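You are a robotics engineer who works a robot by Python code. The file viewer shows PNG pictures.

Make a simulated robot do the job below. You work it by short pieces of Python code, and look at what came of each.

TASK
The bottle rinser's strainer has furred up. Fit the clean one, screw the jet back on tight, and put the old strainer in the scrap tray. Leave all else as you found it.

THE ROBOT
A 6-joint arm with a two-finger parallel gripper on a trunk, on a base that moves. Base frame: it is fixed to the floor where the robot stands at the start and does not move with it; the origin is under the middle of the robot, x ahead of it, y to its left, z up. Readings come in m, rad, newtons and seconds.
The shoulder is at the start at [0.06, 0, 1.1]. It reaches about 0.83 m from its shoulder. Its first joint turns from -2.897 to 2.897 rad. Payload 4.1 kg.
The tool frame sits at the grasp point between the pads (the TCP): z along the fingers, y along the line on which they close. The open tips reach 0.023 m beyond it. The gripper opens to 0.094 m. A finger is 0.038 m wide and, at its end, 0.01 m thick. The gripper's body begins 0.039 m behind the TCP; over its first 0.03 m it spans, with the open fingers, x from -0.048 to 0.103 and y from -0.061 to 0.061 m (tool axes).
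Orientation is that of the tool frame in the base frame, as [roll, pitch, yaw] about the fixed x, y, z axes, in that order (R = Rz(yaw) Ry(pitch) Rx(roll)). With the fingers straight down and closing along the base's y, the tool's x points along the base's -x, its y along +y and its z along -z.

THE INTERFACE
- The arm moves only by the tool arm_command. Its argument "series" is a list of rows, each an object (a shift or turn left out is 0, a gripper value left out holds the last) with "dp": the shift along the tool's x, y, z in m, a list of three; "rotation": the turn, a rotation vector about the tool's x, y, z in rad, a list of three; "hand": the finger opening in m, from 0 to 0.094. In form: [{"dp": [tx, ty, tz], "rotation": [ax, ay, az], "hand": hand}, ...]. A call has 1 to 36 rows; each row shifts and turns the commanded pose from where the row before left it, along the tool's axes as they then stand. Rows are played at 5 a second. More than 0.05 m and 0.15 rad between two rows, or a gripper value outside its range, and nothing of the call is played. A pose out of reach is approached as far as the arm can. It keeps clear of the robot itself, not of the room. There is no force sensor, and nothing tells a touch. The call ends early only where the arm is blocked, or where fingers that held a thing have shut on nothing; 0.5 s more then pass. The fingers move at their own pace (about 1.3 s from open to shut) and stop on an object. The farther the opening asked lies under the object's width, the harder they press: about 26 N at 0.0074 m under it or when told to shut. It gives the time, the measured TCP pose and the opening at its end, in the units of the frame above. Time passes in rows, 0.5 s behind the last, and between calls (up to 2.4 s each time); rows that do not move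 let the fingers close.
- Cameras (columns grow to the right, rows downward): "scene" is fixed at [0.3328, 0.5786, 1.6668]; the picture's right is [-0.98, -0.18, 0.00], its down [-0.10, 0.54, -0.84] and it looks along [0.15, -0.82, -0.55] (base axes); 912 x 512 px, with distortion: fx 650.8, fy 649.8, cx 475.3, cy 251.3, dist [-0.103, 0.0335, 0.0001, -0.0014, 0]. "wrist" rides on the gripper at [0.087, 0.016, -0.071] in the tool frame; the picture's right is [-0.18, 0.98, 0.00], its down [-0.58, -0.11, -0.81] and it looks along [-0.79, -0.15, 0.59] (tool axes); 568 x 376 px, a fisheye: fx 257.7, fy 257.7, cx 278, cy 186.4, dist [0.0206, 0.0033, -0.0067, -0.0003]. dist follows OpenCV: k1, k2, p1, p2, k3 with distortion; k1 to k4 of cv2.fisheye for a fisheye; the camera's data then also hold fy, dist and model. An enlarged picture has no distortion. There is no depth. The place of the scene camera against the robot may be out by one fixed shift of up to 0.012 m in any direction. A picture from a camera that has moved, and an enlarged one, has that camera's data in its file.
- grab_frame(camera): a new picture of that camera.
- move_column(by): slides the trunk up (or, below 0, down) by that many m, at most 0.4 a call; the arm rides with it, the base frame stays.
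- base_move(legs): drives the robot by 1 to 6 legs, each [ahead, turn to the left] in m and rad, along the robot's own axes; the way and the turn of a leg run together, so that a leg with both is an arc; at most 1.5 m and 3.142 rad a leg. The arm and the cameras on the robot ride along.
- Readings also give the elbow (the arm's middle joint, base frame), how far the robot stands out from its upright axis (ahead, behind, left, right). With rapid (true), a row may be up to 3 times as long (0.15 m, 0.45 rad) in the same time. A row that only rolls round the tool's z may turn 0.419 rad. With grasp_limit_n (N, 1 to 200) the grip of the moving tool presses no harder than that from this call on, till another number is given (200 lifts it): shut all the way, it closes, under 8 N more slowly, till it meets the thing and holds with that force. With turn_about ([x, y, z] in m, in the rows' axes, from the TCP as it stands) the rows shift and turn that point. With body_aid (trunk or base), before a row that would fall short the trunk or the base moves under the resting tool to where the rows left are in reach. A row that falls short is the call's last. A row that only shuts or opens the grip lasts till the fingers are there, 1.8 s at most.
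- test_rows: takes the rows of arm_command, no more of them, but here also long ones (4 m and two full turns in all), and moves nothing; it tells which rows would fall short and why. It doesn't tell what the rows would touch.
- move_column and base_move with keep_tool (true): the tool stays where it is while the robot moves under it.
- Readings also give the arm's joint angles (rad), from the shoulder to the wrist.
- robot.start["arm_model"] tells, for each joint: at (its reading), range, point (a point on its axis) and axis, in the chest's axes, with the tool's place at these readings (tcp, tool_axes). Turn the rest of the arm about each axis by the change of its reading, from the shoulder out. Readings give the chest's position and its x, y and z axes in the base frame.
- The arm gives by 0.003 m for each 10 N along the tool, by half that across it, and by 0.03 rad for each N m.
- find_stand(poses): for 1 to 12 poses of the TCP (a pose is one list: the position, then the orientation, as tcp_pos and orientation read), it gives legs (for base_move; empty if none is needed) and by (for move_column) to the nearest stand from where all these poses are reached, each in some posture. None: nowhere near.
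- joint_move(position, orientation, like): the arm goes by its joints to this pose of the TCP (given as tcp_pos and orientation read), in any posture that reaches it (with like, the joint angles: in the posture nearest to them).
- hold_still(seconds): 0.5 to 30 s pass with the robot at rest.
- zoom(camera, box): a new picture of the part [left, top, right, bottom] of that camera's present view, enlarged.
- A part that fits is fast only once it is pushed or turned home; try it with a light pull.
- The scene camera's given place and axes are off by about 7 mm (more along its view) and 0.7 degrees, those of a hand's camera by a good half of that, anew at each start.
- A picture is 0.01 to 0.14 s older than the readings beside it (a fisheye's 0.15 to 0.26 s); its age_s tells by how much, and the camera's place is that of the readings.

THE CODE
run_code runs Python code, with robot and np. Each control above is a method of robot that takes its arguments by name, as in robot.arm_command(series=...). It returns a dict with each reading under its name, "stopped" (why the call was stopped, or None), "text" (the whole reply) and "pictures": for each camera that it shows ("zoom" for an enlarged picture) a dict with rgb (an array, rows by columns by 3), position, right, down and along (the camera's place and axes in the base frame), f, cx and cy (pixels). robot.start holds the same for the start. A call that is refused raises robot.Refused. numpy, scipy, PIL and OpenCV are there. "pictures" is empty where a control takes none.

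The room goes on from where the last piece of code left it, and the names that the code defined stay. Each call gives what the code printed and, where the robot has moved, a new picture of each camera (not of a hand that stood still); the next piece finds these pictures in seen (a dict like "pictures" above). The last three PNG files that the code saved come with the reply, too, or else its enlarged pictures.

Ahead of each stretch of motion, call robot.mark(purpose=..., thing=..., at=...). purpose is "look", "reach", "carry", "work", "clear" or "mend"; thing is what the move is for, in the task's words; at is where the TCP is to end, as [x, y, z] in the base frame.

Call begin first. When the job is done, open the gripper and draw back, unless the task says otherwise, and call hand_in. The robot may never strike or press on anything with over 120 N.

Request:
begin()

```text
The code runs in /workdir/runs/start0.
t: 0.0
tcp_pos: [0.1212, -0.387, 1.1455]
orientation: [-3.141, -0.001, -3.14]
opening: 0.0939
joint angles: [1.415, 0.089, 0.0, 1.843, 0.0, 1.21, -1.415]
elbow: [0.0687, -0.0613, 1.4087]
trunk travel left (down, up): [-0.53, 0.06]
robot x, y, heading: [0.0015, -0.001, -0.003]
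stands out: [0.255, 0.255, 0.268, 0.448]
chest position: [0.0004, 0.0001, 1.1002]
chest axes: [[1.0, 0.0, 0.0], [0.0, 1.0, 0.0], [0.0, 0.0, 1.0]]
at 0 s; pictures: scene, wrist
```

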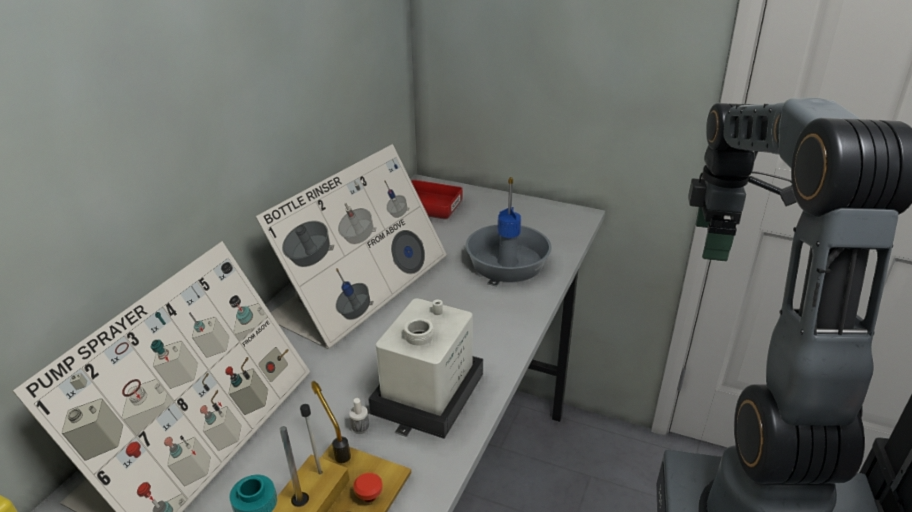

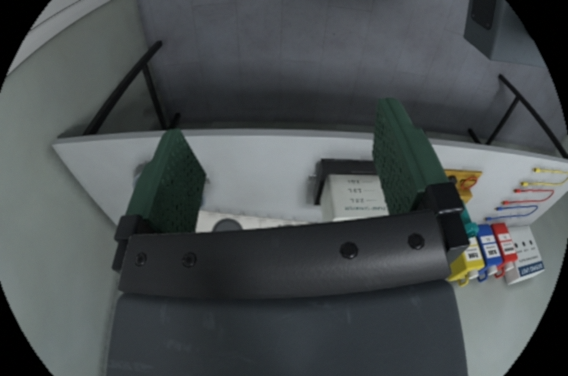

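```python
print(robot.start.keys())
print(robot.start['text'])
print(robot.start['arm_model'])
for k,v in robot.start['pictures'].items():
    print(k,{a:b for a,b in v.items() if a!='rgb'})
z1=robot.zoom(camera='scene',box=[250,135,460,350])
z2=robot.zoom(camera='scene',box=[440,165,580,295])
z3=robot.zoom(camera='scene',box=[220,360,440,512])
```

```text
dict_keys(['stopped', 'text', 't', 'tcp_pos', 'orientation', 'opening', 'joint angles', 'elbow', 'trunk travel left (down, up)', 'robot x, y, heading', 'stands out', 'chest position', 'chest axes', 'pictures', 'arm_model'])
t: 0.0
tcp_pos: [0.1212, -0.387, 1.1455]
orientation: [-3.141, -0.001, -3.14]
opening: 0.0939
joint angles: [1.415, 0.089, 0.0, 1.843, 0.0, 1.21, -1.415]
elbow: [0.0687, -0.0613, 1.4087]
trunk travel left (down, up): [-0.53, 0.06]
robot x, y, heading: [0.0015, -0.001, -0.003]
stands out: [0.255, 0.255, 0.268, 0.448]
chest position: [0.0004, 0.0001, 1.1002]
chest axes: [[1.0, 0.0, 0.0], [0.0, 1.0, 0.0], [0.0, 0.0, 1.0]]
{'at': [1.41546, 0.08936, 0.0, 1.84254, 0.0, 1.20986, -1.41546], 'range': [[-2.86234, 2.86234], [-1.46608, 2.05949], [0.0, 0.0], [0.03491, 2.56563], [-2.86234, 2.86234], [-2.00713, 2.00713], [-3.00197, 3.00197]], 'point': [[0.06, 0.0, -0.1608], [0.06, 0.0, 0.0001], [0.0613, -0.0082, 0.0933], [0.0699, -0.0631, 0.3078], [0.0875, -0.1754, 0.3036], [0.1207, -0.3871, 0.2227], [0.1206, -0.3871, 0.1527]], 'axis': [[0.0, 0.0, -1.0], [0.988, 0.1547, 0.0], [0.0, 0.0, 0.0], [0.988, 0.1547, 0.0], [0.1447, -0.9243, -0.3532], [0.988, 0.1547, -0.0001], [-0.0001, 0.0, -1.0]], 'slides': [False, False, False, False, False, False, False], 'tcp': [0.1206, -0.3871, 0.0457], 'tool_axes': [[-1.0, 0.0, 0.0001], [0.0, 1.0, 0.0], [-0.0001, 0.0, -1.0]]}
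scene {'position': array([0.3328, 0.5786, 1.6668]), 'right': array([-0.9843, -0.1765,  0.    ]), 'down': array([-0.097 ,  0.5412, -0.8353]), 'along': array([ 0.1474, -0.8222, -0.5498]), 'f': 650.8, 'cx': 475.3, 'cy': 251.3, 'fy': 649.8, 'dist': array([-1.03e-01,  3.35e-02,  1.00e-04, -1.40e-03,  0.00e+00]), 'model': 'radial', 'age_s': 0.081}
wrist {'position': array([ 0.0339, -0.3708,  1.2179]), 'right': array([1.828e-01, 9.831e-01, 9.000e-04]), 'down': array([ 0.5811, -0.1088,  0.8066]), 'along': array([ 0.793 , -0.147 , -0.5912]), 'f': 257.7, 'cx': 278.0, 'cy': 186.4, 'fy': 257.7, 'dist': array([ 0.0206,  0.0033, -0.0067, -0.0003]), 'model': 'fisheye', 'age_s': 0.189}
at 0 s; pictures: 002_zoom.png, 003_zoom.png, 004_zoom.png
```

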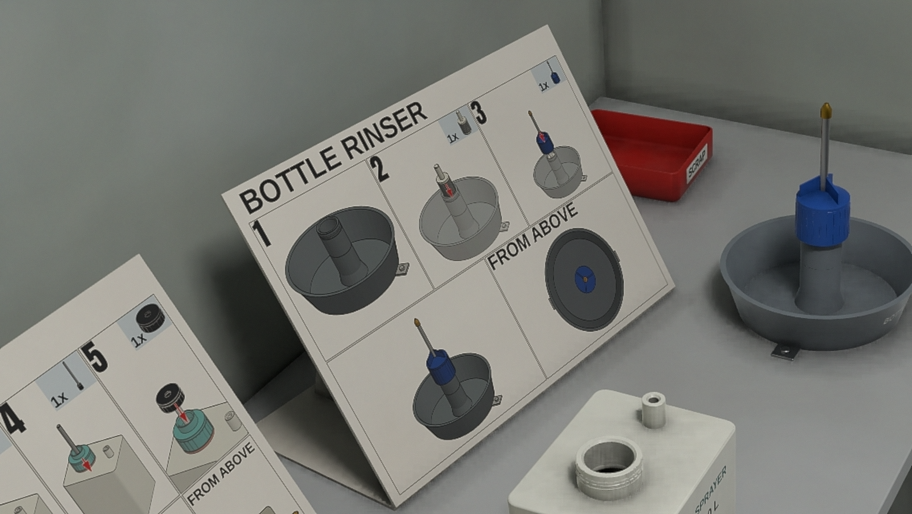

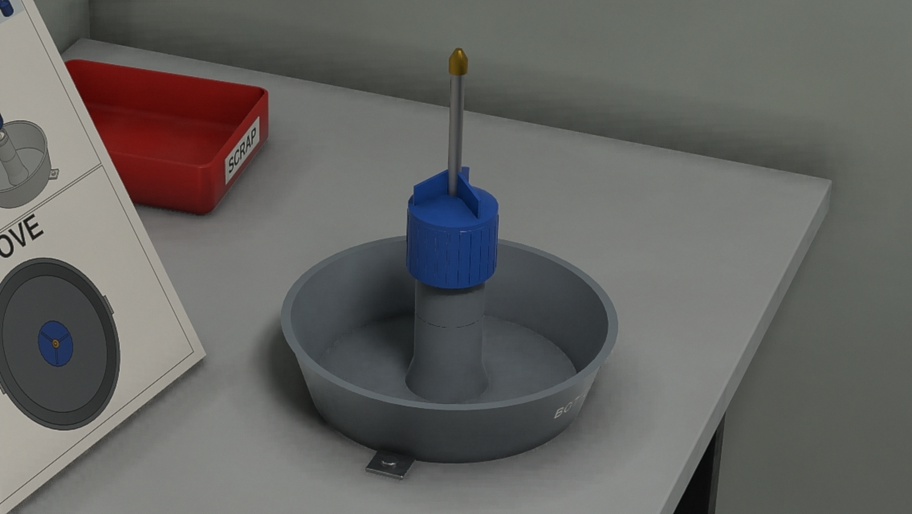

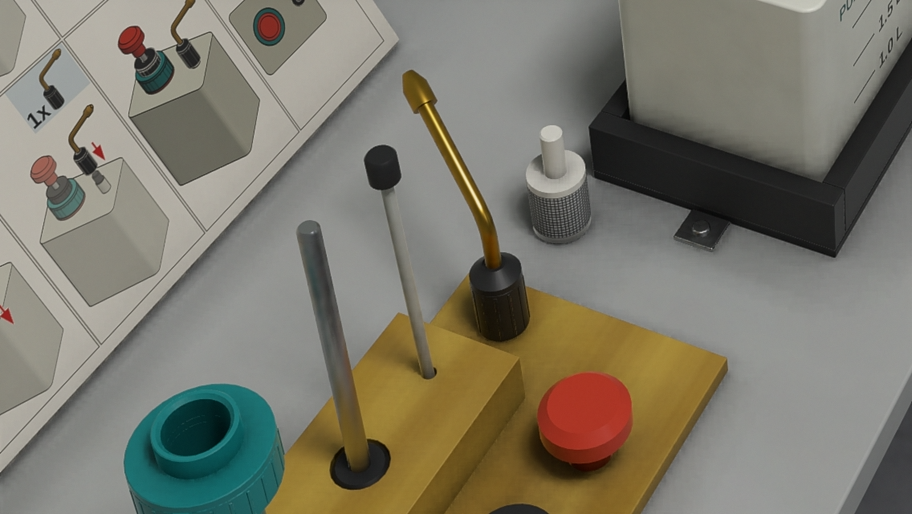

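```python
z4=robot.zoom(camera='scene',box=[325,150,425,250])
z5=robot.zoom(camera='scene',box=[470,170,550,260])
z6=robot.zoom(camera='scene',box=[320,375,400,450])
for z in (z1,z2,z3,z4,z5,z6):
    print({a:b for a,b in z['pictures']['zoom'].items() if a!='rgb'})
```

```text
{'position': array([0.3328, 0.5786, 1.6668]), 'right': array([-0.9843, -0.1765,  0.    ]), 'down': array([-0.097 ,  0.5412, -0.8353]), 'along': array([ 0.1474, -0.8222, -0.5498]), 'f': 1530.9, 'cx': 742.6, 'cy': 278.0, 'age_s': 0.081}
{'position': array([0.3328, 0.5786, 1.6668]), 'right': array([-0.9843, -0.1765,  0.    ]), 'down': array([-0.097 ,  0.5412, -0.8353]), 'along': array([ 0.1474, -0.8222, -0.5498]), 'f': 2557.4, 'cx': 318.5, 'cy': 341.3, 'age_s': 0.081}
{'position': array([0.3328, 0.5786, 1.6668]), 'right': array([-0.9843, -0.1765,  0.    ]), 'down': array([-0.097 ,  0.5412, -0.8353]), 'along': array([ 0.1474, -0.8222, -0.5498]), 'f': 2091.3, 'cx': 934.9, 'cy': -350.9, 'age_s': 0.081}
{'position': array([0.3328, 0.5786, 1.6668]), 'right': array([-0.9843, -0.1765,  0.    ]), 'down': array([-0.097 ,  0.5412, -0.8353]), 'along': array([ 0.1474, -0.8222, -0.5498]), 'f': 3313.8, 'cx': 969.2, 'cy': 520.5, 'age_s': 0.081}
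{'position': array([0.3328, 0.5786, 1.6668]), 'right': array([-0.9843, -0.1765,  0.    ]), 'down': array([-0.097 ,  0.5412, -0.8353]), 'along': array([ 0.1474, -0.8222, -0.5498]), 'f': 3697.9, 'cx': 258.1, 'cy': 464.3, 'age_s': 0.081}
{'position': array([0.3328, 0.5786, 1.6668]), 'right': array([-0.9843, -0.1765,  0.    ]), 'down': array([-0.097 ,  0.5412, -0.8353]), 'along': array([ 0.1474, -0.8222, -0.5498]), 'f': 4317.0, 'cx': 1228.7, 'cy': -825.6, 'age_s': 0.081}
at 0 s; pictures: 005_zoom.png, 006_zoom.png, 007_zoom.png
```

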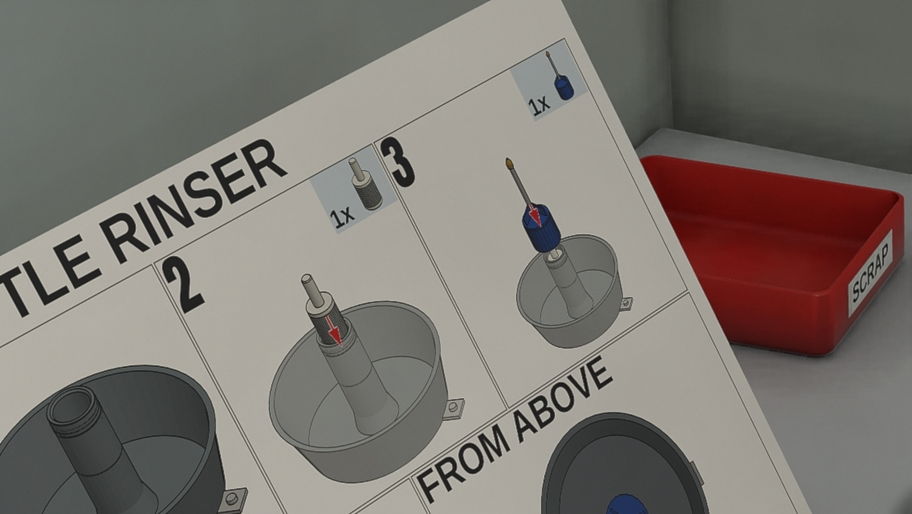

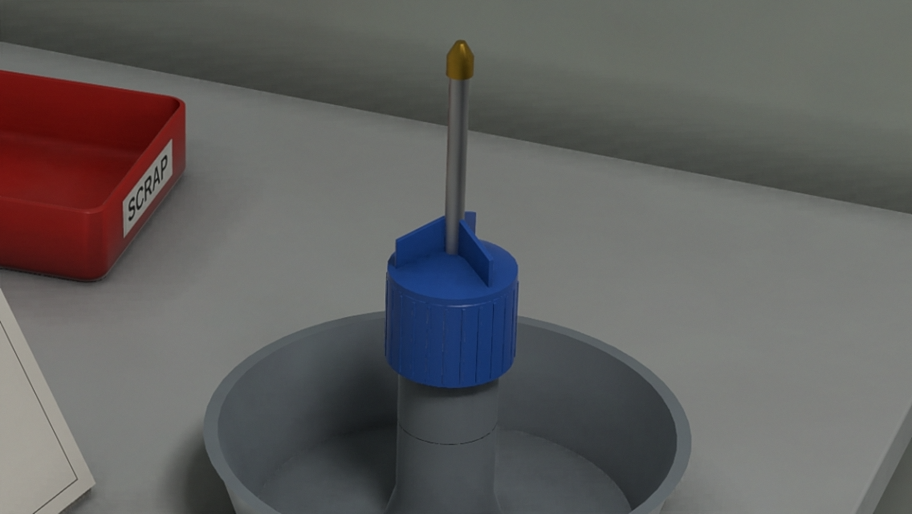

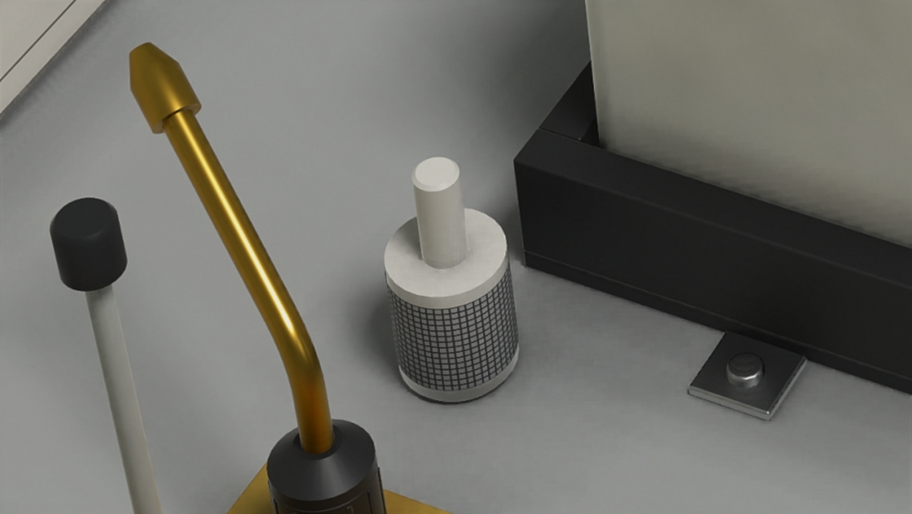

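```python
import cv2
from scipy.spatial.transform import Rotation as Ro
from PIL import Image
np.set_printoptions(precision=4,suppress=True)
def ray(p,u,v):
    K=np.array([[p['f'],0,p['cx']],[0,p.get('fy',p['f']),p['cy']],[0,0,1.]])
    pt=np.array([[[u,v]]],float)
    m=p.get('model')
    if m=='fisheye':
        x=(u-K[0,2])/K[0,0]; y=(v-K[1,2])/K[1,1]; td=np.hypot(x,y); k=p['dist']; t=td
        for i in range(30):
            t=td/(1+k[0]*t**2+k[1]*t**4+k[2]*t**6+k[3]*t**8)
        s=np.sin(t)/max(td,1e-12); d=np.array([x*s,y*s,np.cos(t)])
    elif m=='radial':
        n=cv2.undistortPointsIter(pt,K,np.array(p['dist']),None,None,(3,100,1e-10))[0,0]; d=np.array([n[0],n[1],1])
    else:
        d=np.array([(u-K[0,2])/K[0,0],(v-K[1,2])/K[1,1],1])
    d=d[0]*np.array(p['right'])+d[1]*np.array(p['down'])+d[2]*np.array(p['along'])
    return np.array(p['position'],float),d/np.linalg.norm(d)
def proj(p,X):
    X=np.atleast_2d(X)-np.array(p['position'])
    c=X@np.array([p['right'],p['down'],p['along']]).T
    m=p.get('model'); fx=p['f']; fy=p.get('fy',fx)
    if m=='fisheye':
        r=np.hypot(c[:,0],c[:,1]); t=np.arctan2(r,c[:,2]); k=p['dist']
        td=t*(1+k[0]*t**2+k[1]*t**4+k[2]*t**6+k[3]*t**8)
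        x=c[:,0]/r*td; y=c[:,1]/r*td
    else:
        x=c[:,0]/c[:,2]; y=c[:,1]/c[:,2]
        if m=='radial':
            k1,k2,p1,p2,k3=p['dist']; r2=x*x+y*y; s=1+k1*r2+k2*r2**2+k3*r2**3
            x,y=x*s+2*p1*x*y+p2*(r2+2*x*x), y*s+p1*(r2+2*y*y)+2*p2*x*y
    return np.stack([fx*x+p['cx'],fy*y+p['cy']],1)
def tri(*rays):
    A=np.zeros((3,3));b=np.zeros(3)
    for o,d in rays:
        M=np.eye(3)-np.outer(d,d);A+=M;b+=M@o
    X=np.linalg.solve(A,b)
    return X,[float(np.linalg.norm(np.cross(X-o,d))) for o,d in rays]
def onz(r,z):
    o,d=r; return o+d*(z-o[2])/d[2]
S0=robot.start['pictures']['scene'];W0=robot.start['pictures']['wrist']
Z=[None]+[z['pictures']['zoom'] for z in (z1,z2,z3,z4,z5,z6)]
print(tri(ray(Z[2],831,180),ray(W0,53,144)))
w1=robot.zoom(camera='wrist',box=[30,110,210,240])['pictures']['zoom']
w2=robot.zoom(camera='wrist',box=[290,130,420,230])['pictures']['zoom']
w3=robot.zoom(camera='wrist',box=[420,130,568,300])['pictures']['zoom']
for w in (w1,w2,w3): print({a:b for a,b in w.items() if a!='rgb'})
```

```text
(array([ 0.2578, -1.0056,  0.8094]), [0.022644950071673307, 0.022644950071673425])
{'position': array([ 0.0339, -0.3708,  1.2179]), 'right': array([0.1828, 0.9831, 0.0009]), 'down': array([ 0.5811, -0.1088,  0.8066]), 'along': array([ 0.793 , -0.147 , -0.5912]), 'f': 478.5, 'cx': 697.1, 'cy': 317.7, 'age_s': 0.189}
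{'position': array([ 0.0339, -0.3708,  1.2179]), 'right': array([0.1828, 0.9831, 0.0009]), 'down': array([ 0.5811, -0.1088,  0.8066]), 'along': array([ 0.793 , -0.147 , -0.5912]), 'f': 989.8, 'cx': -46.4, 'cy': 312.1, 'age_s': 0.189}
{'position': array([ 0.0339, -0.3708,  1.2179]), 'right': array([0.1828, 0.9831, 0.0009]), 'down': array([ 0.5811, -0.1088,  0.8066]), 'along': array([ 0.793 , -0.147 , -0.5912]), 'f': 132.4, 'cx': 283.8, 'cy': 283.8, 'age_s': 0.189}
at 0 s; pictures: 008_zoom.png, 009_zoom.png, 010_zoom.png
```

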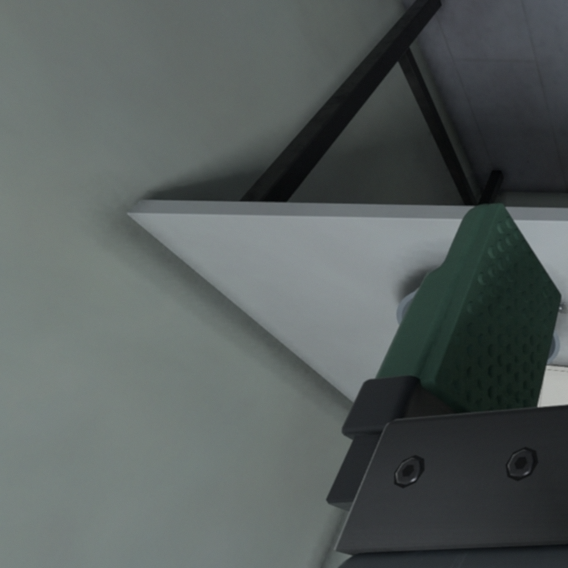

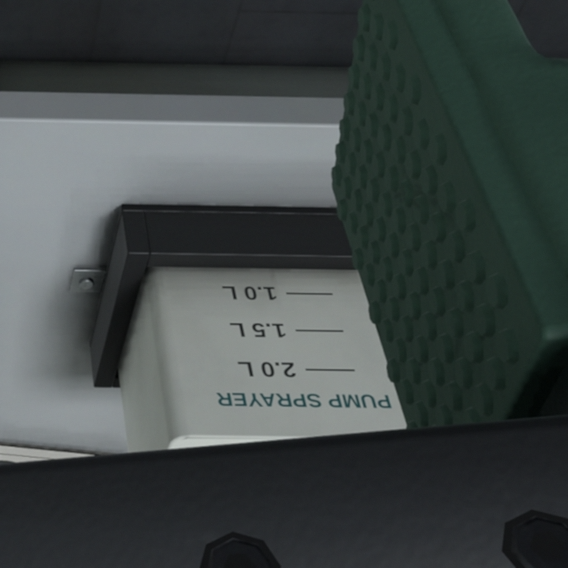

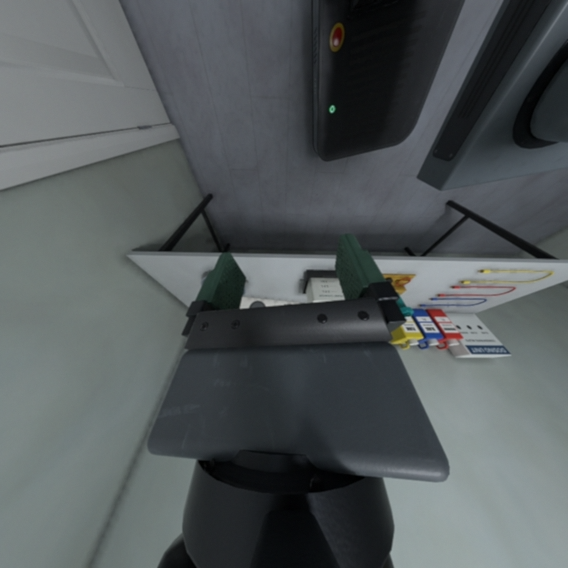

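```python
Z.append(robot.zoom(camera='scene',box=[360,290,500,445])['pictures']['zoom'])
Z.append(robot.zoom(camera='scene',box=[670,150,790,270])['pictures']['zoom'])
Z.append(robot.zoom(camera='scene',box=[500,300,912,512])['pictures']['zoom'])
for w in Z[7:]: print({a:b for a,b in w.items() if a!='rgb'})
```

```text
{'position': array([0.3328, 0.5786, 1.6668]), 'right': array([-0.9843, -0.1765,  0.    ]), 'down': array([-0.097 ,  0.5412, -0.8353]), 'along': array([ 0.1474, -0.8222, -0.5498]), 'f': 2123.2, 'cx': 605.1, 'cy': -126.7, 'age_s': 0.081}
{'position': array([0.3328, 0.5786, 1.6668]), 'right': array([-0.9843, -0.1765,  0.    ]), 'down': array([-0.097 ,  0.5412, -0.8353]), 'along': array([ 0.1474, -0.8222, -0.5498]), 'f': 2708.2, 'cx': -626.9, 'cy': 433.8, 'age_s': 0.081}
{'position': array([0.3328, 0.5786, 1.6668]), 'right': array([-0.9843, -0.1765,  0.    ]), 'down': array([-0.097 ,  0.5412, -0.8353]), 'along': array([ 0.1474, -0.8222, -0.5498]), 'f': 1351.8, 'cx': -51.4, 'cy': -76.7, 'age_s': 0.081}
at 0 s; pictures: 011_zoom.png, 012_zoom.png, 013_zoom.png
```

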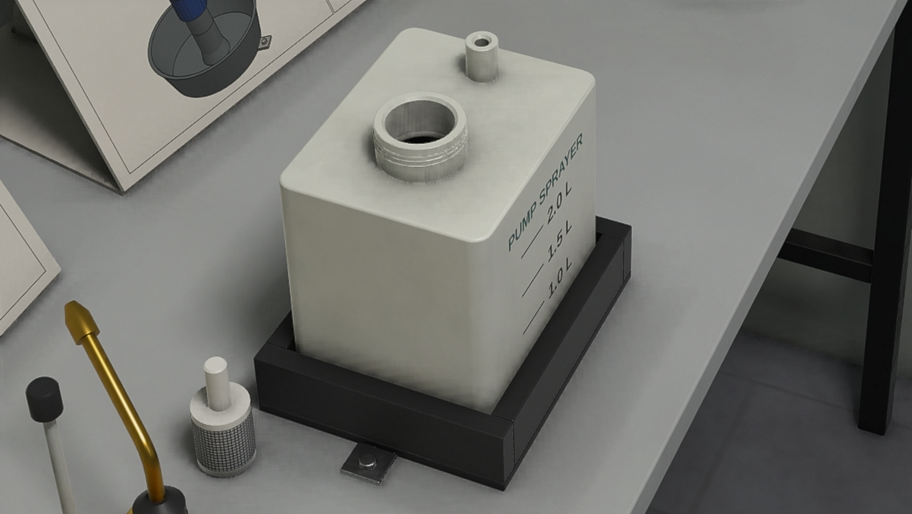

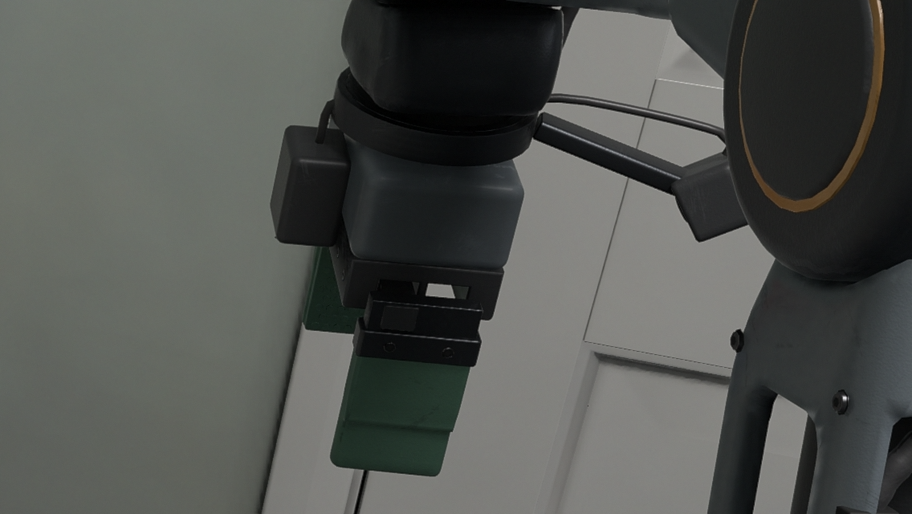

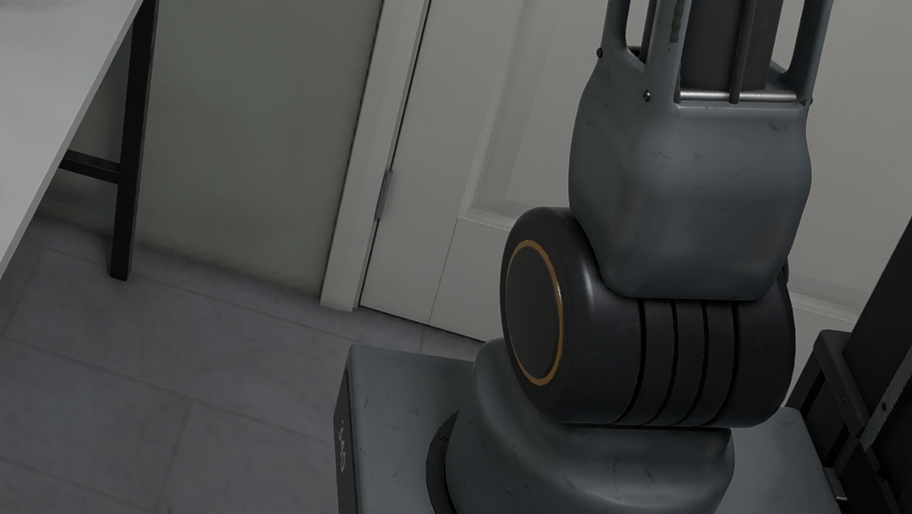

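```python
pairs=[('corner',(Z[2],831,180),(w1,128,213)),
('holder bottom far',(Z[7],630,277),(w2,122,205)),
('holder top far',(Z[7],632,227),(w2,127,252)),
('1.0 line far',(Z[7],544,302),(w2,286,294)),
('1.0 line near',(Z[7],523,333),(w2,333,294)),
('2.0 line far',(Z[7],543,225),(w2,306,369)),
('2.0 line near',(Z[7],521,258),(w2,355,370)),
('leg',(Z[9],118,280),(w1,438,4))]
for n,a,b in pairs: print(n,tri(ray(*a),ray(*b)))
print('finger tip near', proj(Z[8],[[0.1212+0.019,-0.387+0.057,1.1455-0.023],[0.1212-0.019,-0.387+0.057,1.1455-0.023],[0.1212+0.019,-0.387-0.047,1.1455-0.023]]))
print('leg',onz(ray(Z[9],118,280),0),onz(ray(W0,160,42),0))
for zt in (0.8,0.82,0.84,0.86):
    print(zt,'corner',onz(ray(Z[2],831,180),zt),onz(ray(w1,128,213),zt),'edge',onz(ray(Z[7],632,512),zt),onz(ray(w2,300,123),zt))
```

```text
corner (array([ 0.2575, -1.0091,  0.8097]), [0.024585300923709055, 0.024585300923709055])
holder bottom far (array([ 0.4923, -0.3406,  0.7866]), [0.019982532776603255, 0.019982532776603452])
holder top far (array([ 0.4908, -0.3416,  0.8259]), [0.019745178240159353, 0.019745178240159346])
1.0 line far (array([ 0.5243, -0.2511,  0.8463]), [0.018673257604585092, 0.01867325760458517])
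1.0 line near (array([ 0.53  , -0.2241,  0.8472]), [0.01751053303433494, 0.017510533034334988])
2.0 line far (array([ 0.5228, -0.2517,  0.9018]), [0.017597711039053603, 0.017597711039053675])
2.0 line near (array([ 0.5291, -0.2244,  0.902 ]), [0.01735915812656952, 0.017359158126569563])
leg (array([ 0.3572, -1.0315, -0.0582]), [0.04004813610186466, 0.04004813610186478])
finger tip near [[304.1364 384.8507]
 [409.3513 394.4408]
 [277.0389 250.5011]]
leg [ 0.3295 -0.9395  0.    ] [ 0.3566 -1.0306  0.    ]
0.8 corner [ 0.2565 -0.9762  0.8   ] [ 0.2777 -1.0734  0.8   ] edge [ 0.4472 -0.1373  0.8   ] [ 0.4523 -0.2486  0.8   ]
0.82 corner [ 0.2583 -0.9404  0.82  ] [ 0.266  -1.0397  0.82  ] edge [ 0.4446 -0.1208  0.82  ] [ 0.4323 -0.2544  0.82  ]
0.84 corner [ 0.2601 -0.9045  0.84  ] [ 0.2543 -1.0061  0.84  ] edge [ 0.4419 -0.1043  0.84  ] [ 0.4123 -0.2603  0.84  ]
0.86 corner [ 0.2618 -0.8686  0.86  ] [ 0.2427 -0.9725  0.86  ] edge [ 0.4393 -0.0878  0.86  ] [ 0.3923 -0.2661  0.86  ]
at 0 s; pictures: none, as the robot has not moved
```

```python
def zm(cam,box): return robot.zoom(camera=cam,box=[int(round(b)) for b in box])['pictures']['zoom']
Z.append(zm('scene',[620,0,800,230]))   #10
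Z.append(zm('scene',[520,220,760,450]))  #11
Z.append(zm('scene',[680,180,765,265]))  #12
for w in Z[10:]: print({a:b for a,b in w.items() if a!='rgb'})
```

```text
{'position': array([0.3328, 0.5786, 1.6668]), 'right': array([-0.9843, -0.1765,  0.    ]), 'down': array([-0.097 ,  0.5412, -0.8353]), 'along': array([ 0.1474, -0.8222, -0.5498]), 'f': 1389.1, 'cx': -60.9, 'cy': 559.6, 'age_s': 0.081}
{'position': array([0.3328, 0.5786, 1.6668]), 'right': array([-0.9843, -0.1765,  0.    ]), 'down': array([-0.097 ,  0.5412, -0.8353]), 'along': array([ 0.1474, -0.8222, -0.5498]), 'f': 1410.4, 'cx': 89.3, 'cy': 69.4, 'age_s': 0.081}
{'position': array([0.3328, 0.5786, 1.6668]), 'right': array([-0.9843, -0.1765,  0.    ]), 'down': array([-0.097 ,  0.5412, -0.8353]), 'along': array([ 0.1474, -0.8222, -0.5498]), 'f': 3837.3, 'cx': -1028.7, 'cy': 430.9, 'age_s': 0.081}
at 0 s; pictures: 014_zoom.png, 015_zoom.png, 016_zoom.png
```

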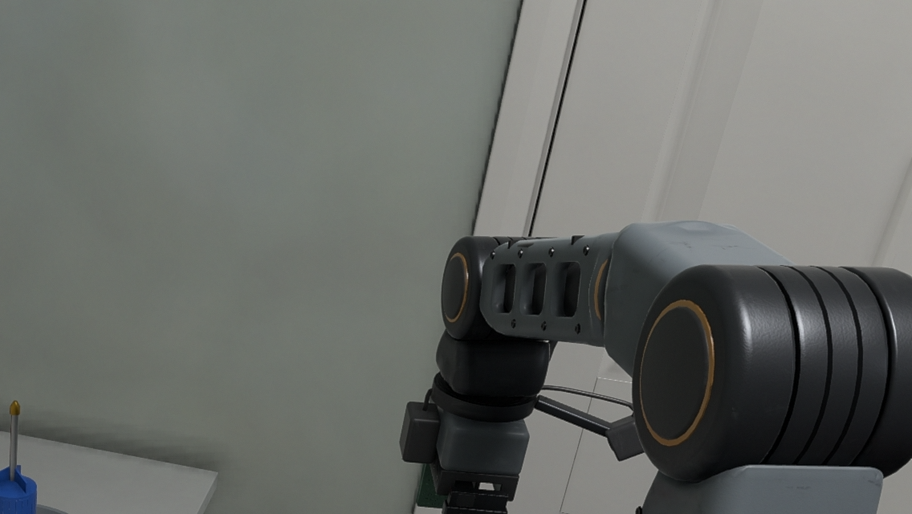

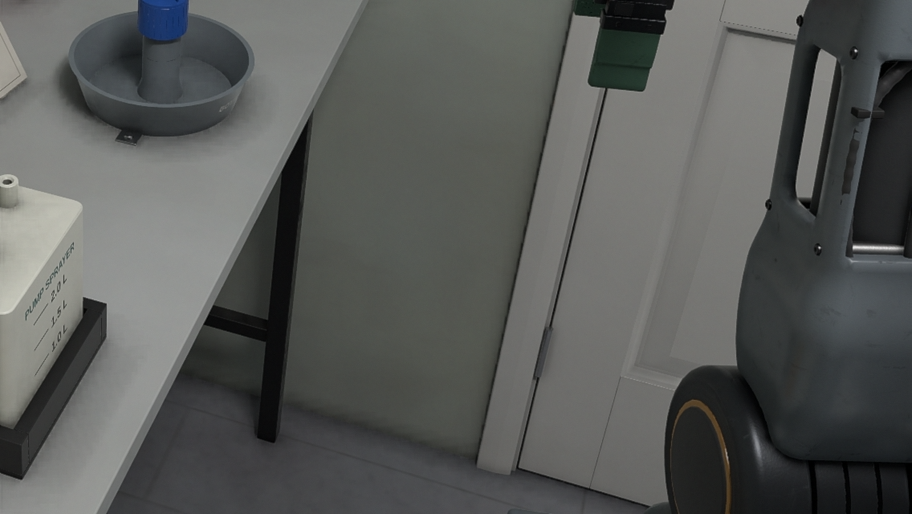

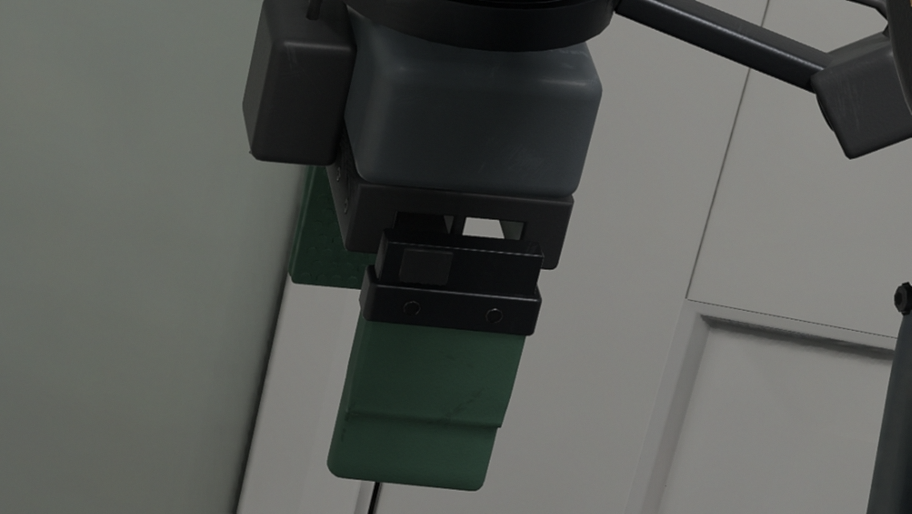

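```python
from scipy.ndimage import map_coordinates, gaussian_filter
from scipy.optimize import least_squares
def edgepts(p,a,b,w=4,n=30,mode='edge',sig=1.0):
    g=gaussian_filter(p['rgb'].astype(float),(sig,sig,0))
    a=np.array(a,float);b=np.array(b,float);t=(b-a)/np.linalg.norm(b-a);nn=np.array([-t[1],t[0]])
    s=np.arange(-w,w+.01,.1);out=[]
    for f in np.linspace(0,1,n):
        c=a+(b-a)*f;P=c+s[:,None]*nn
        v=np.stack([map_coordinates(g[...,k],[P[:,1],P[:,0]],order=1,mode='nearest') for k in range(3)],1)
        v=gaussian_filter(v,(5,0),mode='nearest')
        i=np.argmax(np.linalg.norm(np.gradient(v,axis=0),axis=1)) if mode=='edge' else np.argmin(v.sum(1))
        out.append(P[i])
    out=np.array(out)
    vx,vy,x0,y0=cv2.fitLine(out.astype(np.float32),cv2.DIST_HUBER,0.3,.01,.001).ravel()
    d=np.array([vx,vy]);o=np.array([x0,y0])
    res=(out-o)@np.array([-vy,vx])
    return o+d*((a-o)@d),o+d*((b-o)@d),np.median(np.abs(res))
def Ln(p,a,b,**k):
    A,B,r=edgepts(p,a,b,**k); print(A,B,round(r,2)); return ray(p,*A)[1],ray(p,*B)[1]
d1=Ln(Z[10],(584,4),(531,232),mode='dark'); d2=Ln(Z[11],(605,95),(551,320),mode='dark')
leg=Ln(Z[11],(311,125),(276,435))
legl=Ln(Z[11],(280,190),(269,310))
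sp1=Ln(Z[5],(449,85),(446,200)); sp2=Ln(Z[5],(469,85),(465,200))
fe1=Ln(Z[2],(828,186),(663,508)); fe2=Ln(Z[3],(908,380),(838,510))
se=Ln(Z[2],(500,118),(820,178))
def nrm(a,b): n=np.cross(a,b);return n/np.linalg.norm(n)
Vn=[nrm(d1[0],d2[1]),nrm(*leg),nrm(*legl),nrm(*sp1),nrm(*sp2)]
print([np.degrees(n[2]) for n in Vn])
nf=nrm(fe1[0],fe2[1]);ns=nrm(*se)
for n in (nf,ns):
    d=np.cross(n,[0,0,1]);print(np.degrees(np.arctan2(d[1],d[0])))
```

```text
[583.7936   3.9512] [529.9736 231.7575] 0.03
[604.4473  94.8694] [551.2487 320.0587] 0.03
[311.4728 125.0505] [278.3495 435.2509] 0.08
[279.7307 189.9748] [268.512  309.9544] 0.04
[450.9499  85.1161] [444.1161 199.8878] 0.44
[465.7813  84.9767] [464.9499 199.9996] 0.53
[828.7906 186.4102] [662.1645 507.5665] 0.04
[907.1546 379.5612] [839.15   510.5968] 0.03
[500.2383 116.744 ] [820.1072 177.4351] 0.04
[np.float64(-0.29869080370653367), np.float64(0.016120722067845095), np.float64(-0.028629032100003726), np.float64(1.396252266402289), np.float64(-1.3966015802136766)]
-102.90292566787757
-12.02399599205086
at 0 s; pictures: none, as the robot has not moved
```

```python
def Rof(r): return Ro.from_euler('xyz',r['orientation']).as_matrix()
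R0=Rof(robot.start);P0=np.array(robot.start['tcp_pos'])
def fixS(p,x):
    q=dict(p);R=Ro.from_rotvec(x[3:6]).as_matrix()
    q['position']=np.array(p['position'])+x[:3]
    for k in('right','down','along'):q[k]=R@np.array(p[k])
    return q
def fixW(p,x):
    q=dict(p);C=np.array([p['right'],p['down'],p['along']]).T
    q['position']=np.array(p['position'])+C@x[:3]
    C2=C@Ro.from_rotvec(x[3:6]).as_matrix()
    q['right'],q['down'],q['along']=C2.T
    return q
def angres(r,X):
    o,d=r;v=X-o;return np.cross(d,v/np.linalg.norm(v))
ax=np.array([0.988,0.1547,0])
def linedist(r,p,a):
    n=np.cross(r[1],a);return (p-r[0])@n/np.linalg.norm(n)
def resid(x,pr=False):
    xs,xw=x[:6],x[6:12];out=[]
    out+=list(xs[:3]/0.008)+list(xs[3:]/0.009)+list(xw[:3]/0.003)+list(xw[3:]/0.005)
    R=Ro.from_rotvec(xs[3:]).as_matrix()
    out+=[(R@Vn[0])[2]/0.0005,(R@Vn[1])[2]/0.001]
    a=np.cross(R@nf,[0,0,1]);b=np.cross(R@ns,[0,0,1]);out+=[a@b/np.linalg.norm(a)/np.linalg.norm(b)/0.002]
    out+=list(angres(ray(fixS(Z[12],xs),404,484),np.array([0.1210,-0.387+0.057,1.1457-0.023]))/0.0012)
    out+=[linedist(ray(fixS(Z[10],xs),456,287),np.array([0.1207,-0.3871,1.3229]),ax)/0.003,
          linedist(ray(fixS(Z[10],xs),677,372),np.array([0.0699,-0.0631,1.408]),ax)/0.003,
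          linedist(ray(fixS(Z[9],xs),534,313),np.array([0.06,0,1.1002]),ax)/0.003]
    for n,a,b in pairs:
        r1=ray(fixS(a[0],xs),*a[1:]);r2=ray(fixW(b[0],xw),*b[1:])
        out+=[linedist(r1,*r2)/(0.002 if n not in('leg','corner') else 0.01)]
        if pr: print(n,tri(r1,r2))
    return np.array(out)
sol=least_squares(resid,np.zeros(12));XS,XW=sol.x[:6],sol.x[6:]
print(sol.x,resid(sol.x,True))
print(np.sqrt(np.diag(np.linalg.inv(sol.jac.T@sol.jac))))
```

```text
corner (array([ 0.2714, -1.0662,  0.8006]), [0.002246766305200073, 0.0022467663052003427])
holder bottom far (array([ 0.4915, -0.3491,  0.8028]), [0.00031907492963084905, 0.0003190749296308511])
holder top far (array([ 0.4909, -0.3501,  0.8408]), [0.0002701580268427097, 0.00027015802684272243])
1.0 line far (array([ 0.5237, -0.2603,  0.86  ]), [0.0004672751130230604, 0.00046727511302278505])
1.0 line near (array([ 0.529 , -0.2335,  0.8608]), [0.00032697920687818047, 0.00032697920687824313])
2.0 line far (array([ 0.5233, -0.2605,  0.914 ]), [0.0002907931892505353, 0.0002907931892505777])
2.0 line near (array([ 0.5292, -0.2335,  0.9141]), [0.00018002427679183447, 0.0001800242767916123])
leg (array([ 0.3529, -1.0098,  0.0156]), [0.007615168659604508, 0.00761516865960464])
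[ 0.0032 -0.0073  0.0017 -0.0223 -0.      0.0093  0.0007 -0.0019 -0.0009
  0.0061  0.0008  0.0025] [ 0.3984 -0.9069  0.2086 -2.4737 -0.0032  1.0347  0.2393 -0.6295 -0.3076
  1.2185  0.1663  0.5093 -0.1597  0.5193  0.008   0.1793  0.0738 -0.1926
 -0.1465 -0.2077  0.5849 -0.4494  0.3191  0.2702  0.4673 -0.327  -0.2908
 -0.18    1.523 ]
[0.0052 0.0053 0.004  0.0028 0.0008 0.0056 0.0029 0.0024 0.0029 0.0039
 0.0048 0.0043]
at 0 s; pictures: none, as the robot has not moved
```

```python
ZT=0.802
def sr(p,u,v): return ray(fixS(p,XS),u,v)
def onaxis(r,xy):
    o,d=r;t=((np.array(xy)-o[:2])@d[:2])/(d[:2]@d[:2]);return o+t*d
def circ(P):
    P=np.array(P)[:,:2];A=np.c_[2*P,np.ones(len(P))];s=np.linalg.lstsq(A,(P**2).sum(1),rcond=None)[0];return s[:2],np.sqrt(s[2]+s[:2]@s[:2])
print('bowl bottom',circ([onz(sr(Z[2],*p),ZT) for p in [(318,408),(340,433),(370,448),(420,461),(460,462),(510,454),(550,436),(575,412)]]))
for h in (0.05,0.055,0.06): print('rim',h,circ([onz(sr(Z[2],*p),ZT+h) for p in [(281,318),(618,325),(450,410),(400,237),(500,239)]]))
print('tab',onz(sr(Z[2],390,464),ZT+.003))
print('strainer bottom',circ([onz(sr(Z[6],*p),ZT) for p in [(400,368),(420,394),(455,403),(490,393),(518,357)]]))
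print('tray',[onz(sr(Z[2],*p),ZT) for p in [(208,214),(268,143),(135,205)]])
print('card bottom',onz(sr(Z[1],676,288),ZT),onz(sr(Z[1],397,507),ZT))
print('holder',[onz(sr(Z[7],*p),ZT) for p in [(260,408),(504,489),(630,277)]])
print('lance',onz(sr(Z[3],503,322),ZT+.012))
print('card2',onz(sr(Z[3],399,41),ZT))
print('table far corner',onz(sr(Z[2],82,39),ZT), onz(sr(Z[2],831,180),ZT),onz(sr(Z[3],839,510),ZT))
```

```text
bowl bottom (array([ 0.5027, -0.7505]), np.float64(0.08300028528728591))
rim 0.05 (array([ 0.5011, -0.7509]), np.float64(0.10248646321940998))
rim 0.055 (array([ 0.5001, -0.7428]), np.float64(0.10185884304113554))
rim 0.06 (array([ 0.4991, -0.7347]), np.float64(0.10123122286285502))
tab [ 0.5213 -0.6561  0.805 ]
strainer bottom (array([ 0.6786, -0.1733]), np.float64(0.015355288872191775))
tray [array([ 0.6948, -0.935 ,  0.802 ]), array([ 0.6754, -1.0464,  0.802 ]), array([ 0.7475, -0.9377,  0.802 ])]
card bottom [ 0.6541 -0.7537  0.802 ] [ 0.8116 -0.366   0.802 ]
holder [array([ 0.6721, -0.209 ,  0.802 ]), array([ 0.5281, -0.1787,  0.802 ]), array([ 0.4914, -0.3495,  0.802 ])]
lance [ 0.6813 -0.094   0.814 ]
card2 [ 0.8222 -0.2906  0.802 ]
table far corner [ 0.854  -1.1899  0.802 ] [ 0.2718 -1.0683  0.802 ] [ 0.4917 -0.0287  0.802 ]
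at 0 s; pictures: none, as the robot has not moved
```

```python
AX=np.array([0.502,-0.7505])
for n,p in [('tip',(460,41)),('brass bottom',(459.5,73)),('spike base',(453,252)),('cap top ring',(453,268)),('cap bot centre',(450.5,350)),('capL',(386,310)),('capR',(518,310)),('neckL',(398,400)),('neckR',(499,400)),('rodL',(447,150)),('rodR',(467,150)),('fin top',(458,218))]:
    X=onaxis(sr(Z[5],*p),AX);print(n,X,X[2]-ZT)
ST=np.array([0.6786,-0.1733])
for n,p in [('top',(436,173)),('disc',(446,253)),('L',(385,253)),('R',(508,250)),('sl',(412,176)),('sr',(460,174)),('bot',(459,355))]:
    X=onaxis(sr(Z[6],*p),ST);print(n,X,X[2]-ZT)
# card: side edge lies in the upright plane square to its bottom edge
def onplane(r,p,n):
    o,d=r;return o+d*((p-o)@n)/(d@n)
cA=onz(sr(Z[1],676,288),ZT);cB=onz(sr(Z[1],397,507),ZT);e=(cB-cA)/np.linalg.norm(cB-cA)
cC=onplane(sr(Z[1],548,25),cA,e);cD=onplane(sr(Z[1],221,195),cB,e);print(cA,cB,cC,cD)
print('tray top',onaxis(sr(Z[2],205,166),[0.6948,-0.935]))
print('tray rim',[onz(sr(Z[2],*p),ZT+.036) for p in [(205,166),(268,89),(72,59)]])
print('tank top',onaxis(sr(Z[7],482,241),[0.541,-0.197]),onaxis(sr(Z[7],281,184),[0.655,-0.222]))
print('lance',onaxis(sr(Z[3],484,220),[0.6813,-0.094]),[onz(sr(Z[3],411,72),z) for z in (0.92,0.94,0.96)])
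```

```text
tip [ 0.5017 -0.7505  1.0326] 0.23064148861128553
brass bottom [ 0.5014 -0.7506  1.0186] 0.21662218231854102
spike base [ 0.5014 -0.7506  0.9374] 0.13544118718600673
cap top ring [ 0.5012 -0.7506  0.93  ] 0.12796175972253443
cap bot centre [ 0.501  -0.7506  0.891 ] 0.08896504015022544
capL [ 0.5279 -0.7467  0.9093] 0.10734822221994
capR [ 0.4739 -0.7534  0.9115] 0.10953188059214991
neckL [ 0.522  -0.7477  0.866 ] 0.0639626451119395
neckR [ 0.48   -0.7529  0.8677] 0.06574378917762058
rodL [ 0.5053 -0.7501  0.9841] 0.18213883184315383
rodR [ 0.4973 -0.7511  0.9844] 0.18243098589489726
fin top [ 0.4999 -0.7508  0.9533] 0.15128375792497695
top [ 0.6786 -0.1733  0.869 ] 0.06695011856403499
disc [ 0.6787 -0.1733  0.8405] 0.03848365683889088
L [ 0.6923 -0.1667  0.8445] 0.04253541152752671
R [ 0.6643 -0.1796  0.838 ] 0.03598608932980929
sl [ 0.684  -0.1708  0.8694] 0.06737862344639522
sr [ 0.6732 -0.1757  0.8672] 0.06522768532164047
bot [ 0.6787 -0.1733  0.803 ] 0.001016066676625238
[ 0.6541 -0.7537  0.802 ] [ 0.8116 -0.366   0.802 ] [ 0.7942 -0.8106  1.0637] [ 0.9539 -0.4238  1.0613]
tray top [ 0.6961 -0.9347  0.8396]
tray rim [array([ 0.6968, -0.9377,  0.838 ]), array([ 0.6782, -1.0615,  0.838 ]), array([ 0.8307, -1.082 ,  0.838 ])]
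tank top [ 0.5402 -0.1972  0.956 ] [ 0.6525 -0.223   0.9529]
lance [ 0.6826 -0.0933  0.8883] [array([ 0.7409, -0.1529,  0.92  ]), array([ 0.7301, -0.1335,  0.94  ]), array([ 0.7192, -0.1142,  0.96  ])]
at 0 s; pictures: none, as the robot has not moved
```

```python
P0=np.array([0.1210,-0.387,1.1457]);Rd=np.diag([-1.,1,-1])
def tl(p,u,v,y): return Rd.T@(onplane(sr(p,u,v),P0+[0,y,0],np.array([0,1.,0]))-P0)
for y in (0.01,0.02,0.03): print('box',y,[tl(Z[12],*q,y) for q in [(255,160),(333,165),(280,45)]])
for y in (0.045,0.05): print('rail',y,[tl(Z[12],*q,y) for q in [(347,251),(555,269),(360,182)]]); print('body',[tl(Z[12],*q,y) for q in [(360,180),(577,193),(380,68),(600,85)]])
print('ring',[tl(Z[8],*q,0) for q in [(334,115),(534,135)]])
print('cam',[tl(Z[8],*q,0.03) for q in [(699,241),(675,195),(748,225)]])
print('finger',[tl(Z[12],*q,0.057) for q in [(328,470),(484,484),(366,320),(526,336)]])
for z in (0.92,0.94): print('chest',onz(sr(Z[9],350,346),z))
print('chest',tri(sr(Z[9],350,346),ray(fixW(w3,XW),418,177)))
def wt(p,u,v,z):
    r=ray(fixW(p,XW),u,v);return Rd.T@(onz(r,P0[2]-z)-P0)
print('rail from wrist',[wt(W0,*q,-0.039) for q in [(129,235),(437,211)]])
print('tips from wrist',[wt(W0,*q,0.023) for q in [(178,128),(206,177),(378,98),(373,160)]])
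for k in ('test_rows','find_stand','joint_move','arm_command','base_move','mark'):
    print(k,getattr(robot,k).__doc__)
```

```text
box 0.01 [array([-0.0456,  0.01  , -0.0442]), array([-0.0258,  0.01  , -0.0447]), array([-0.0453,  0.01  , -0.0781])]
box 0.02 [array([-0.0474,  0.02  , -0.0492]), array([-0.0278,  0.02  , -0.0497]), array([-0.0471,  0.02  , -0.0828])]
box 0.03 [array([-0.0492,  0.03  , -0.0543]), array([-0.0298,  0.03  , -0.0548]), array([-0.0489,  0.03  , -0.0874])]
rail 0.045 [array([-0.0248,  0.045 , -0.0381]), array([ 0.0263,  0.045 , -0.0384]), array([-0.0254,  0.045 , -0.0582])]
body [array([-0.0255,  0.045 , -0.0588]), array([ 0.0269,  0.045 , -0.0605]), array([-0.0266,  0.045 , -0.0905]), array([ 0.0258,  0.045 , -0.0909])]
rail 0.05 [array([-0.0258,  0.05  , -0.0408]), array([ 0.025,  0.05 , -0.041]), array([-0.0264,  0.05  , -0.0608])]
body [array([-0.0265,  0.05  , -0.0613]), array([ 0.0256,  0.05  , -0.063 ]), array([-0.0277,  0.05  , -0.0928]), array([ 0.0245,  0.05  , -0.0932])]
ring [array([-0.0338,  0.    , -0.0933]), array([ 0.0368,  0.    , -0.0918])]
cam [array([ 0.0929,  0.03  , -0.0695]), array([ 0.0806,  0.03  , -0.0867]), array([ 0.1074,  0.03  , -0.0774])]
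finger [array([-0.0199,  0.057 ,  0.0208]), array([0.0193, 0.057 , 0.0203]), array([-0.019 ,  0.057 , -0.0251]), array([ 0.0204,  0.057 , -0.0248])]
chest [ 0.1773 -0.111   0.92  ]
chest [ 0.1816 -0.0928  0.94  ]
chest (array([ 0.1674, -0.1289,  0.8976]), [0.005712115749728015, 0.0057121157497279865])
rail from wrist [array([ 0.0288, -0.0442, -0.039 ]), array([ 0.0262,  0.0513, -0.039 ])]
tips from wrist [array([ 0.0208, -0.0453,  0.023 ]), array([-0.0186, -0.0463,  0.023 ]), array([0.0206, 0.0502, 0.023 ]), array([-0.0216,  0.0513,  0.023 ])]
test_rows None
find_stand None
joint_move None
arm_command None
base_move None
mark None
at 0 s; pictures: none, as the robot has not moved
```

```python
AM=robot.start['arm_model'];q_at=np.array(AM['at']);RNG=np.array(AM['range']);PT=np.array(AM['point']);AXS=np.array(AM['axis'])
IDX=[0,1,3,4,5,6]
def rotm(a,t):
    a=np.array(a,float);a=a/np.linalg.norm(a);K=np.array([[0,-a[2],a[1]],[a[2],0,-a[0]],[-a[1],a[0],0]]);return np.eye(3)+np.sin(t)*K+(1-np.cos(t))*K@K
Rz=lambda t:rotm([0,0,1],t);Ry=lambda t:rotm([0,1,0],t);Rx=lambda t:rotm([1,0,0],t)
def fk(q):
    R=np.eye(3);t=np.zeros(3);pts=[];axs=[]
    for i in IDX:
        pts.append(R@PT[i]+t);axs.append(R@AXS[i])
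        Ri=rotm(AXS[i],q[i]-q_at[i]);t=t+R@(PT[i]-Ri@PT[i]);R=R@Ri
    return R@np.array(AM['tcp'])+t,R@np.array(AM['tool_axes']).T,np.array(pts),np.array(axs)
def ik(P,R,q0,ch,hd):
    Rc=Rz(hd);P=Rc.T@(P-ch);R=Rc.T@R;q=np.array(q0,float)
    for it in range(60):
        p,r,pts,axs=fk(q)
        e=np.r_[P-p,0.3*Ro.from_matrix(R@r.T).as_rotvec()]
        if np.linalg.norm(e)<1e-5:break
        J=np.r_[np.cross(axs,p-pts).T,0.3*axs.T]
        dq=np.linalg.solve(J.T@J+1e-5*np.eye(6),J.T@e);m=np.abs(dq).max()
        q[IDX]+=dq*min(1,0.3/m)
    return q,np.linalg.norm(e)
print(np.linalg.norm(PT[3]-PT[1]),np.linalg.norm(PT[5]-PT[3]))
for a in (0.035,0.2,0.3,0.5):
    q=q_at.copy();q[3]=a;print(a,np.linalg.norm(fk(q)[2][4]-PT[1]))
TH=np.radians(45);G=np.array([-0.005,0,0.009])
def Rt(az,th=TH):   # az: where the fingers point, seen from above; the camera is on the outer, lower side
    return Rz(az)@Ry(-th)@Rd
print(Rt(0))
for d in (0.36,0.42,0.48):
  for hz in (1.0,1.1,1.15):
    q=np.array([0,0.3,0,1.8,0,0.5,0.]);Q=[]
    for az in np.radians(np.arange(0,181,10)):
        R=Rt(az);q,e=ik(np.array([0.06+d,0,0.922])-R@G,R,q,np.array([0,0,hz]),0);Q.append(np.r_[q,e])
    Q=np.array(Q);print(d,hz);print(Q[[0,3,9,12,15,17]].round(2))
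```

```text
0.3142593037604456 0.3388194947165821
0.035 0.6502140531652518
0.2 0.6530374157660833
0.3 0.652589619414378
0.5 0.6468127827024861
[[-0.7071  0.      0.7071]
 [ 0.      1.      0.    ]
 [-0.7071  0.     -0.7071]]
0.36 1.0
[[-0.   -0.07  0.    2.65  0.   -0.22  0.    0.  ]
 [ 0.27  0.    0.    2.56 -1.52 -0.53  0.88  0.  ]
 [ 0.36  0.34  0.    2.09 -2.35 -1.19  0.72  0.  ]
 [ 0.27  0.48  0.    1.86 -2.62 -1.44  0.53  0.  ]
 [ 0.14  0.58  0.    1.69 -2.87 -1.61  0.29  0.  ]
 [ 0.05  0.61  0.    1.64 -3.05 -1.67  0.1   0.  ]]
0.36 1.1
[[-0.    0.36  0.    2.65  0.   -0.65  0.    0.  ]
 [ 0.27  0.4   0.    2.56 -0.96 -0.66  0.22  0.  ]
 [ 0.36  0.6   0.    2.09 -2.25 -1.01  0.5   0.  ]
 [ 0.27  0.71  0.    1.86 -2.59 -1.24  0.41  0.  ]
 [ 0.14  0.79  0.    1.69 -2.87 -1.41  0.23  0.  ]
 [ 0.05  0.82  0.    1.64 -3.05 -1.47  0.08  0.  ]]
0.36 1.15
[[-0.    0.6   0.    2.59  0.   -0.83  0.    0.  ]
 [ 0.27  0.61  0.    2.51 -0.81 -0.77  0.03  0.  ]
 [ 0.36  0.74  0.    2.06 -2.19 -0.95  0.4   0.  ]
 [ 0.27  0.84  0.    1.83 -2.57 -1.16  0.36  0.  ]
 [ 0.14  0.91  0.    1.66 -2.87 -1.33  0.21  0.  ]
 [ 0.05  0.93  0.    1.6  -3.05 -1.39  0.07  0.  ]]
0.42 1.0
[[-0.    0.09  0.    2.45 -0.   -0.19  0.    0.  ]
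 [ 0.22  0.16  0.    2.36 -1.55 -0.5   0.97  0.  ]
 [ 0.31  0.48  0.    1.87 -2.34 -1.22  0.81  0.  ]
 [ 0.24  0.64  0.    1.6  -2.6  -1.52  0.61  0.  ]
 [ 0.13  0.75  0.    1.4  -2.86 -1.73  0.34  0.  ]
 [ 0.04  0.79  0.    1.33 -3.05 -1.8   0.12  0.  ]]
0.42 1.1
[[-0.    0.44  0.    2.45  0.   -0.53  0.    0.  ]
 [ 0.22  0.48  0.    2.36 -1.03 -0.59  0.37  0.  ]
 [ 0.31  0.7   0.    1.87 -2.27 -1.07  0.62  0.  ]
 [ 0.24  0.83  0.    1.6  -2.59 -1.35  0.5   0.  ]
 [ 0.13  0.93  0.    1.4  -2.86 -1.55  0.28  0.  ]
 [ 0.04  0.97  0.    1.33 -3.05 -1.62  0.1   0.  ]]
0.42 1.15
[[-0.    0.63  0.    2.41  0.   -0.68  0.    0.  ]
 [ 0.22  0.65  0.    2.32 -0.88 -0.67  0.18  0.  ]
 [ 0.31  0.83  0.    1.84 -2.22 -1.01  0.54  0.  ]
 [ 0.24  0.95  0.    1.57 -2.58 -1.28  0.46  0.  ]
 [ 0.13  1.05  0.    1.36 -2.86 -1.48  0.26  0.  ]
 [ 0.04  1.08  0.    1.29 -3.05 -1.55  0.09  0.  ]]
0.48 1.0
[[-0.    0.24  0.    2.24 -0.   -0.13  0.    0.  ]
 [ 0.18  0.3   0.    2.15 -1.64 -0.48  1.11  0.  ]
 [ 0.27  0.63  0.    1.62 -2.35 -1.28  0.91  0.  ]
 [ 0.21  0.81  0.    1.29 -2.59 -1.62  0.7   0.  ]
 [ 0.11  0.96  0.    1.01 -2.84 -1.89  0.4   0.  ]
 [ 0.04  1.02  0.    0.91 -3.04 -2.    0.14  0.  ]]
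0.48 1.1
[[-0.    0.53  0.    2.24  0.   -0.42  0.    0.  ]
 [ 0.18  0.57  0.    2.15 -1.15 -0.53  0.55  0.  ]
 [ 0.27  0.83  0.    1.62 -2.29 -1.14  0.75  0.  ]
 [ 0.21  0.99  0.    1.29 -2.59 -1.47  0.6   0.  ]
 [ 0.11  1.13  0.    1.01 -2.85 -1.74  0.35  0.  ]
 [ 0.04  1.18  0.    0.9  -3.04 -1.83  0.12  0.  ]]
0.48 1.15
[[-0.    0.69  0.    2.2   0.   -0.54  0.    0.  ]
 [ 0.18  0.72  0.    2.11 -0.99 -0.58  0.36  0.  ]
 [ 0.27  0.94  0.    1.58 -2.26 -1.09  0.68  0.  ]
 [ 0.21  1.1   0.    1.25 -2.58 -1.41  0.57  0.  ]
 [ 0.11  1.24  0.    0.96 -2.85 -1.68  0.33  0.  ]
 [ 0.04  1.29  0.    0.85 -3.04 -1.78  0.12  0.  ]]
at 0 s; pictures: none, as the robot has not moved
```

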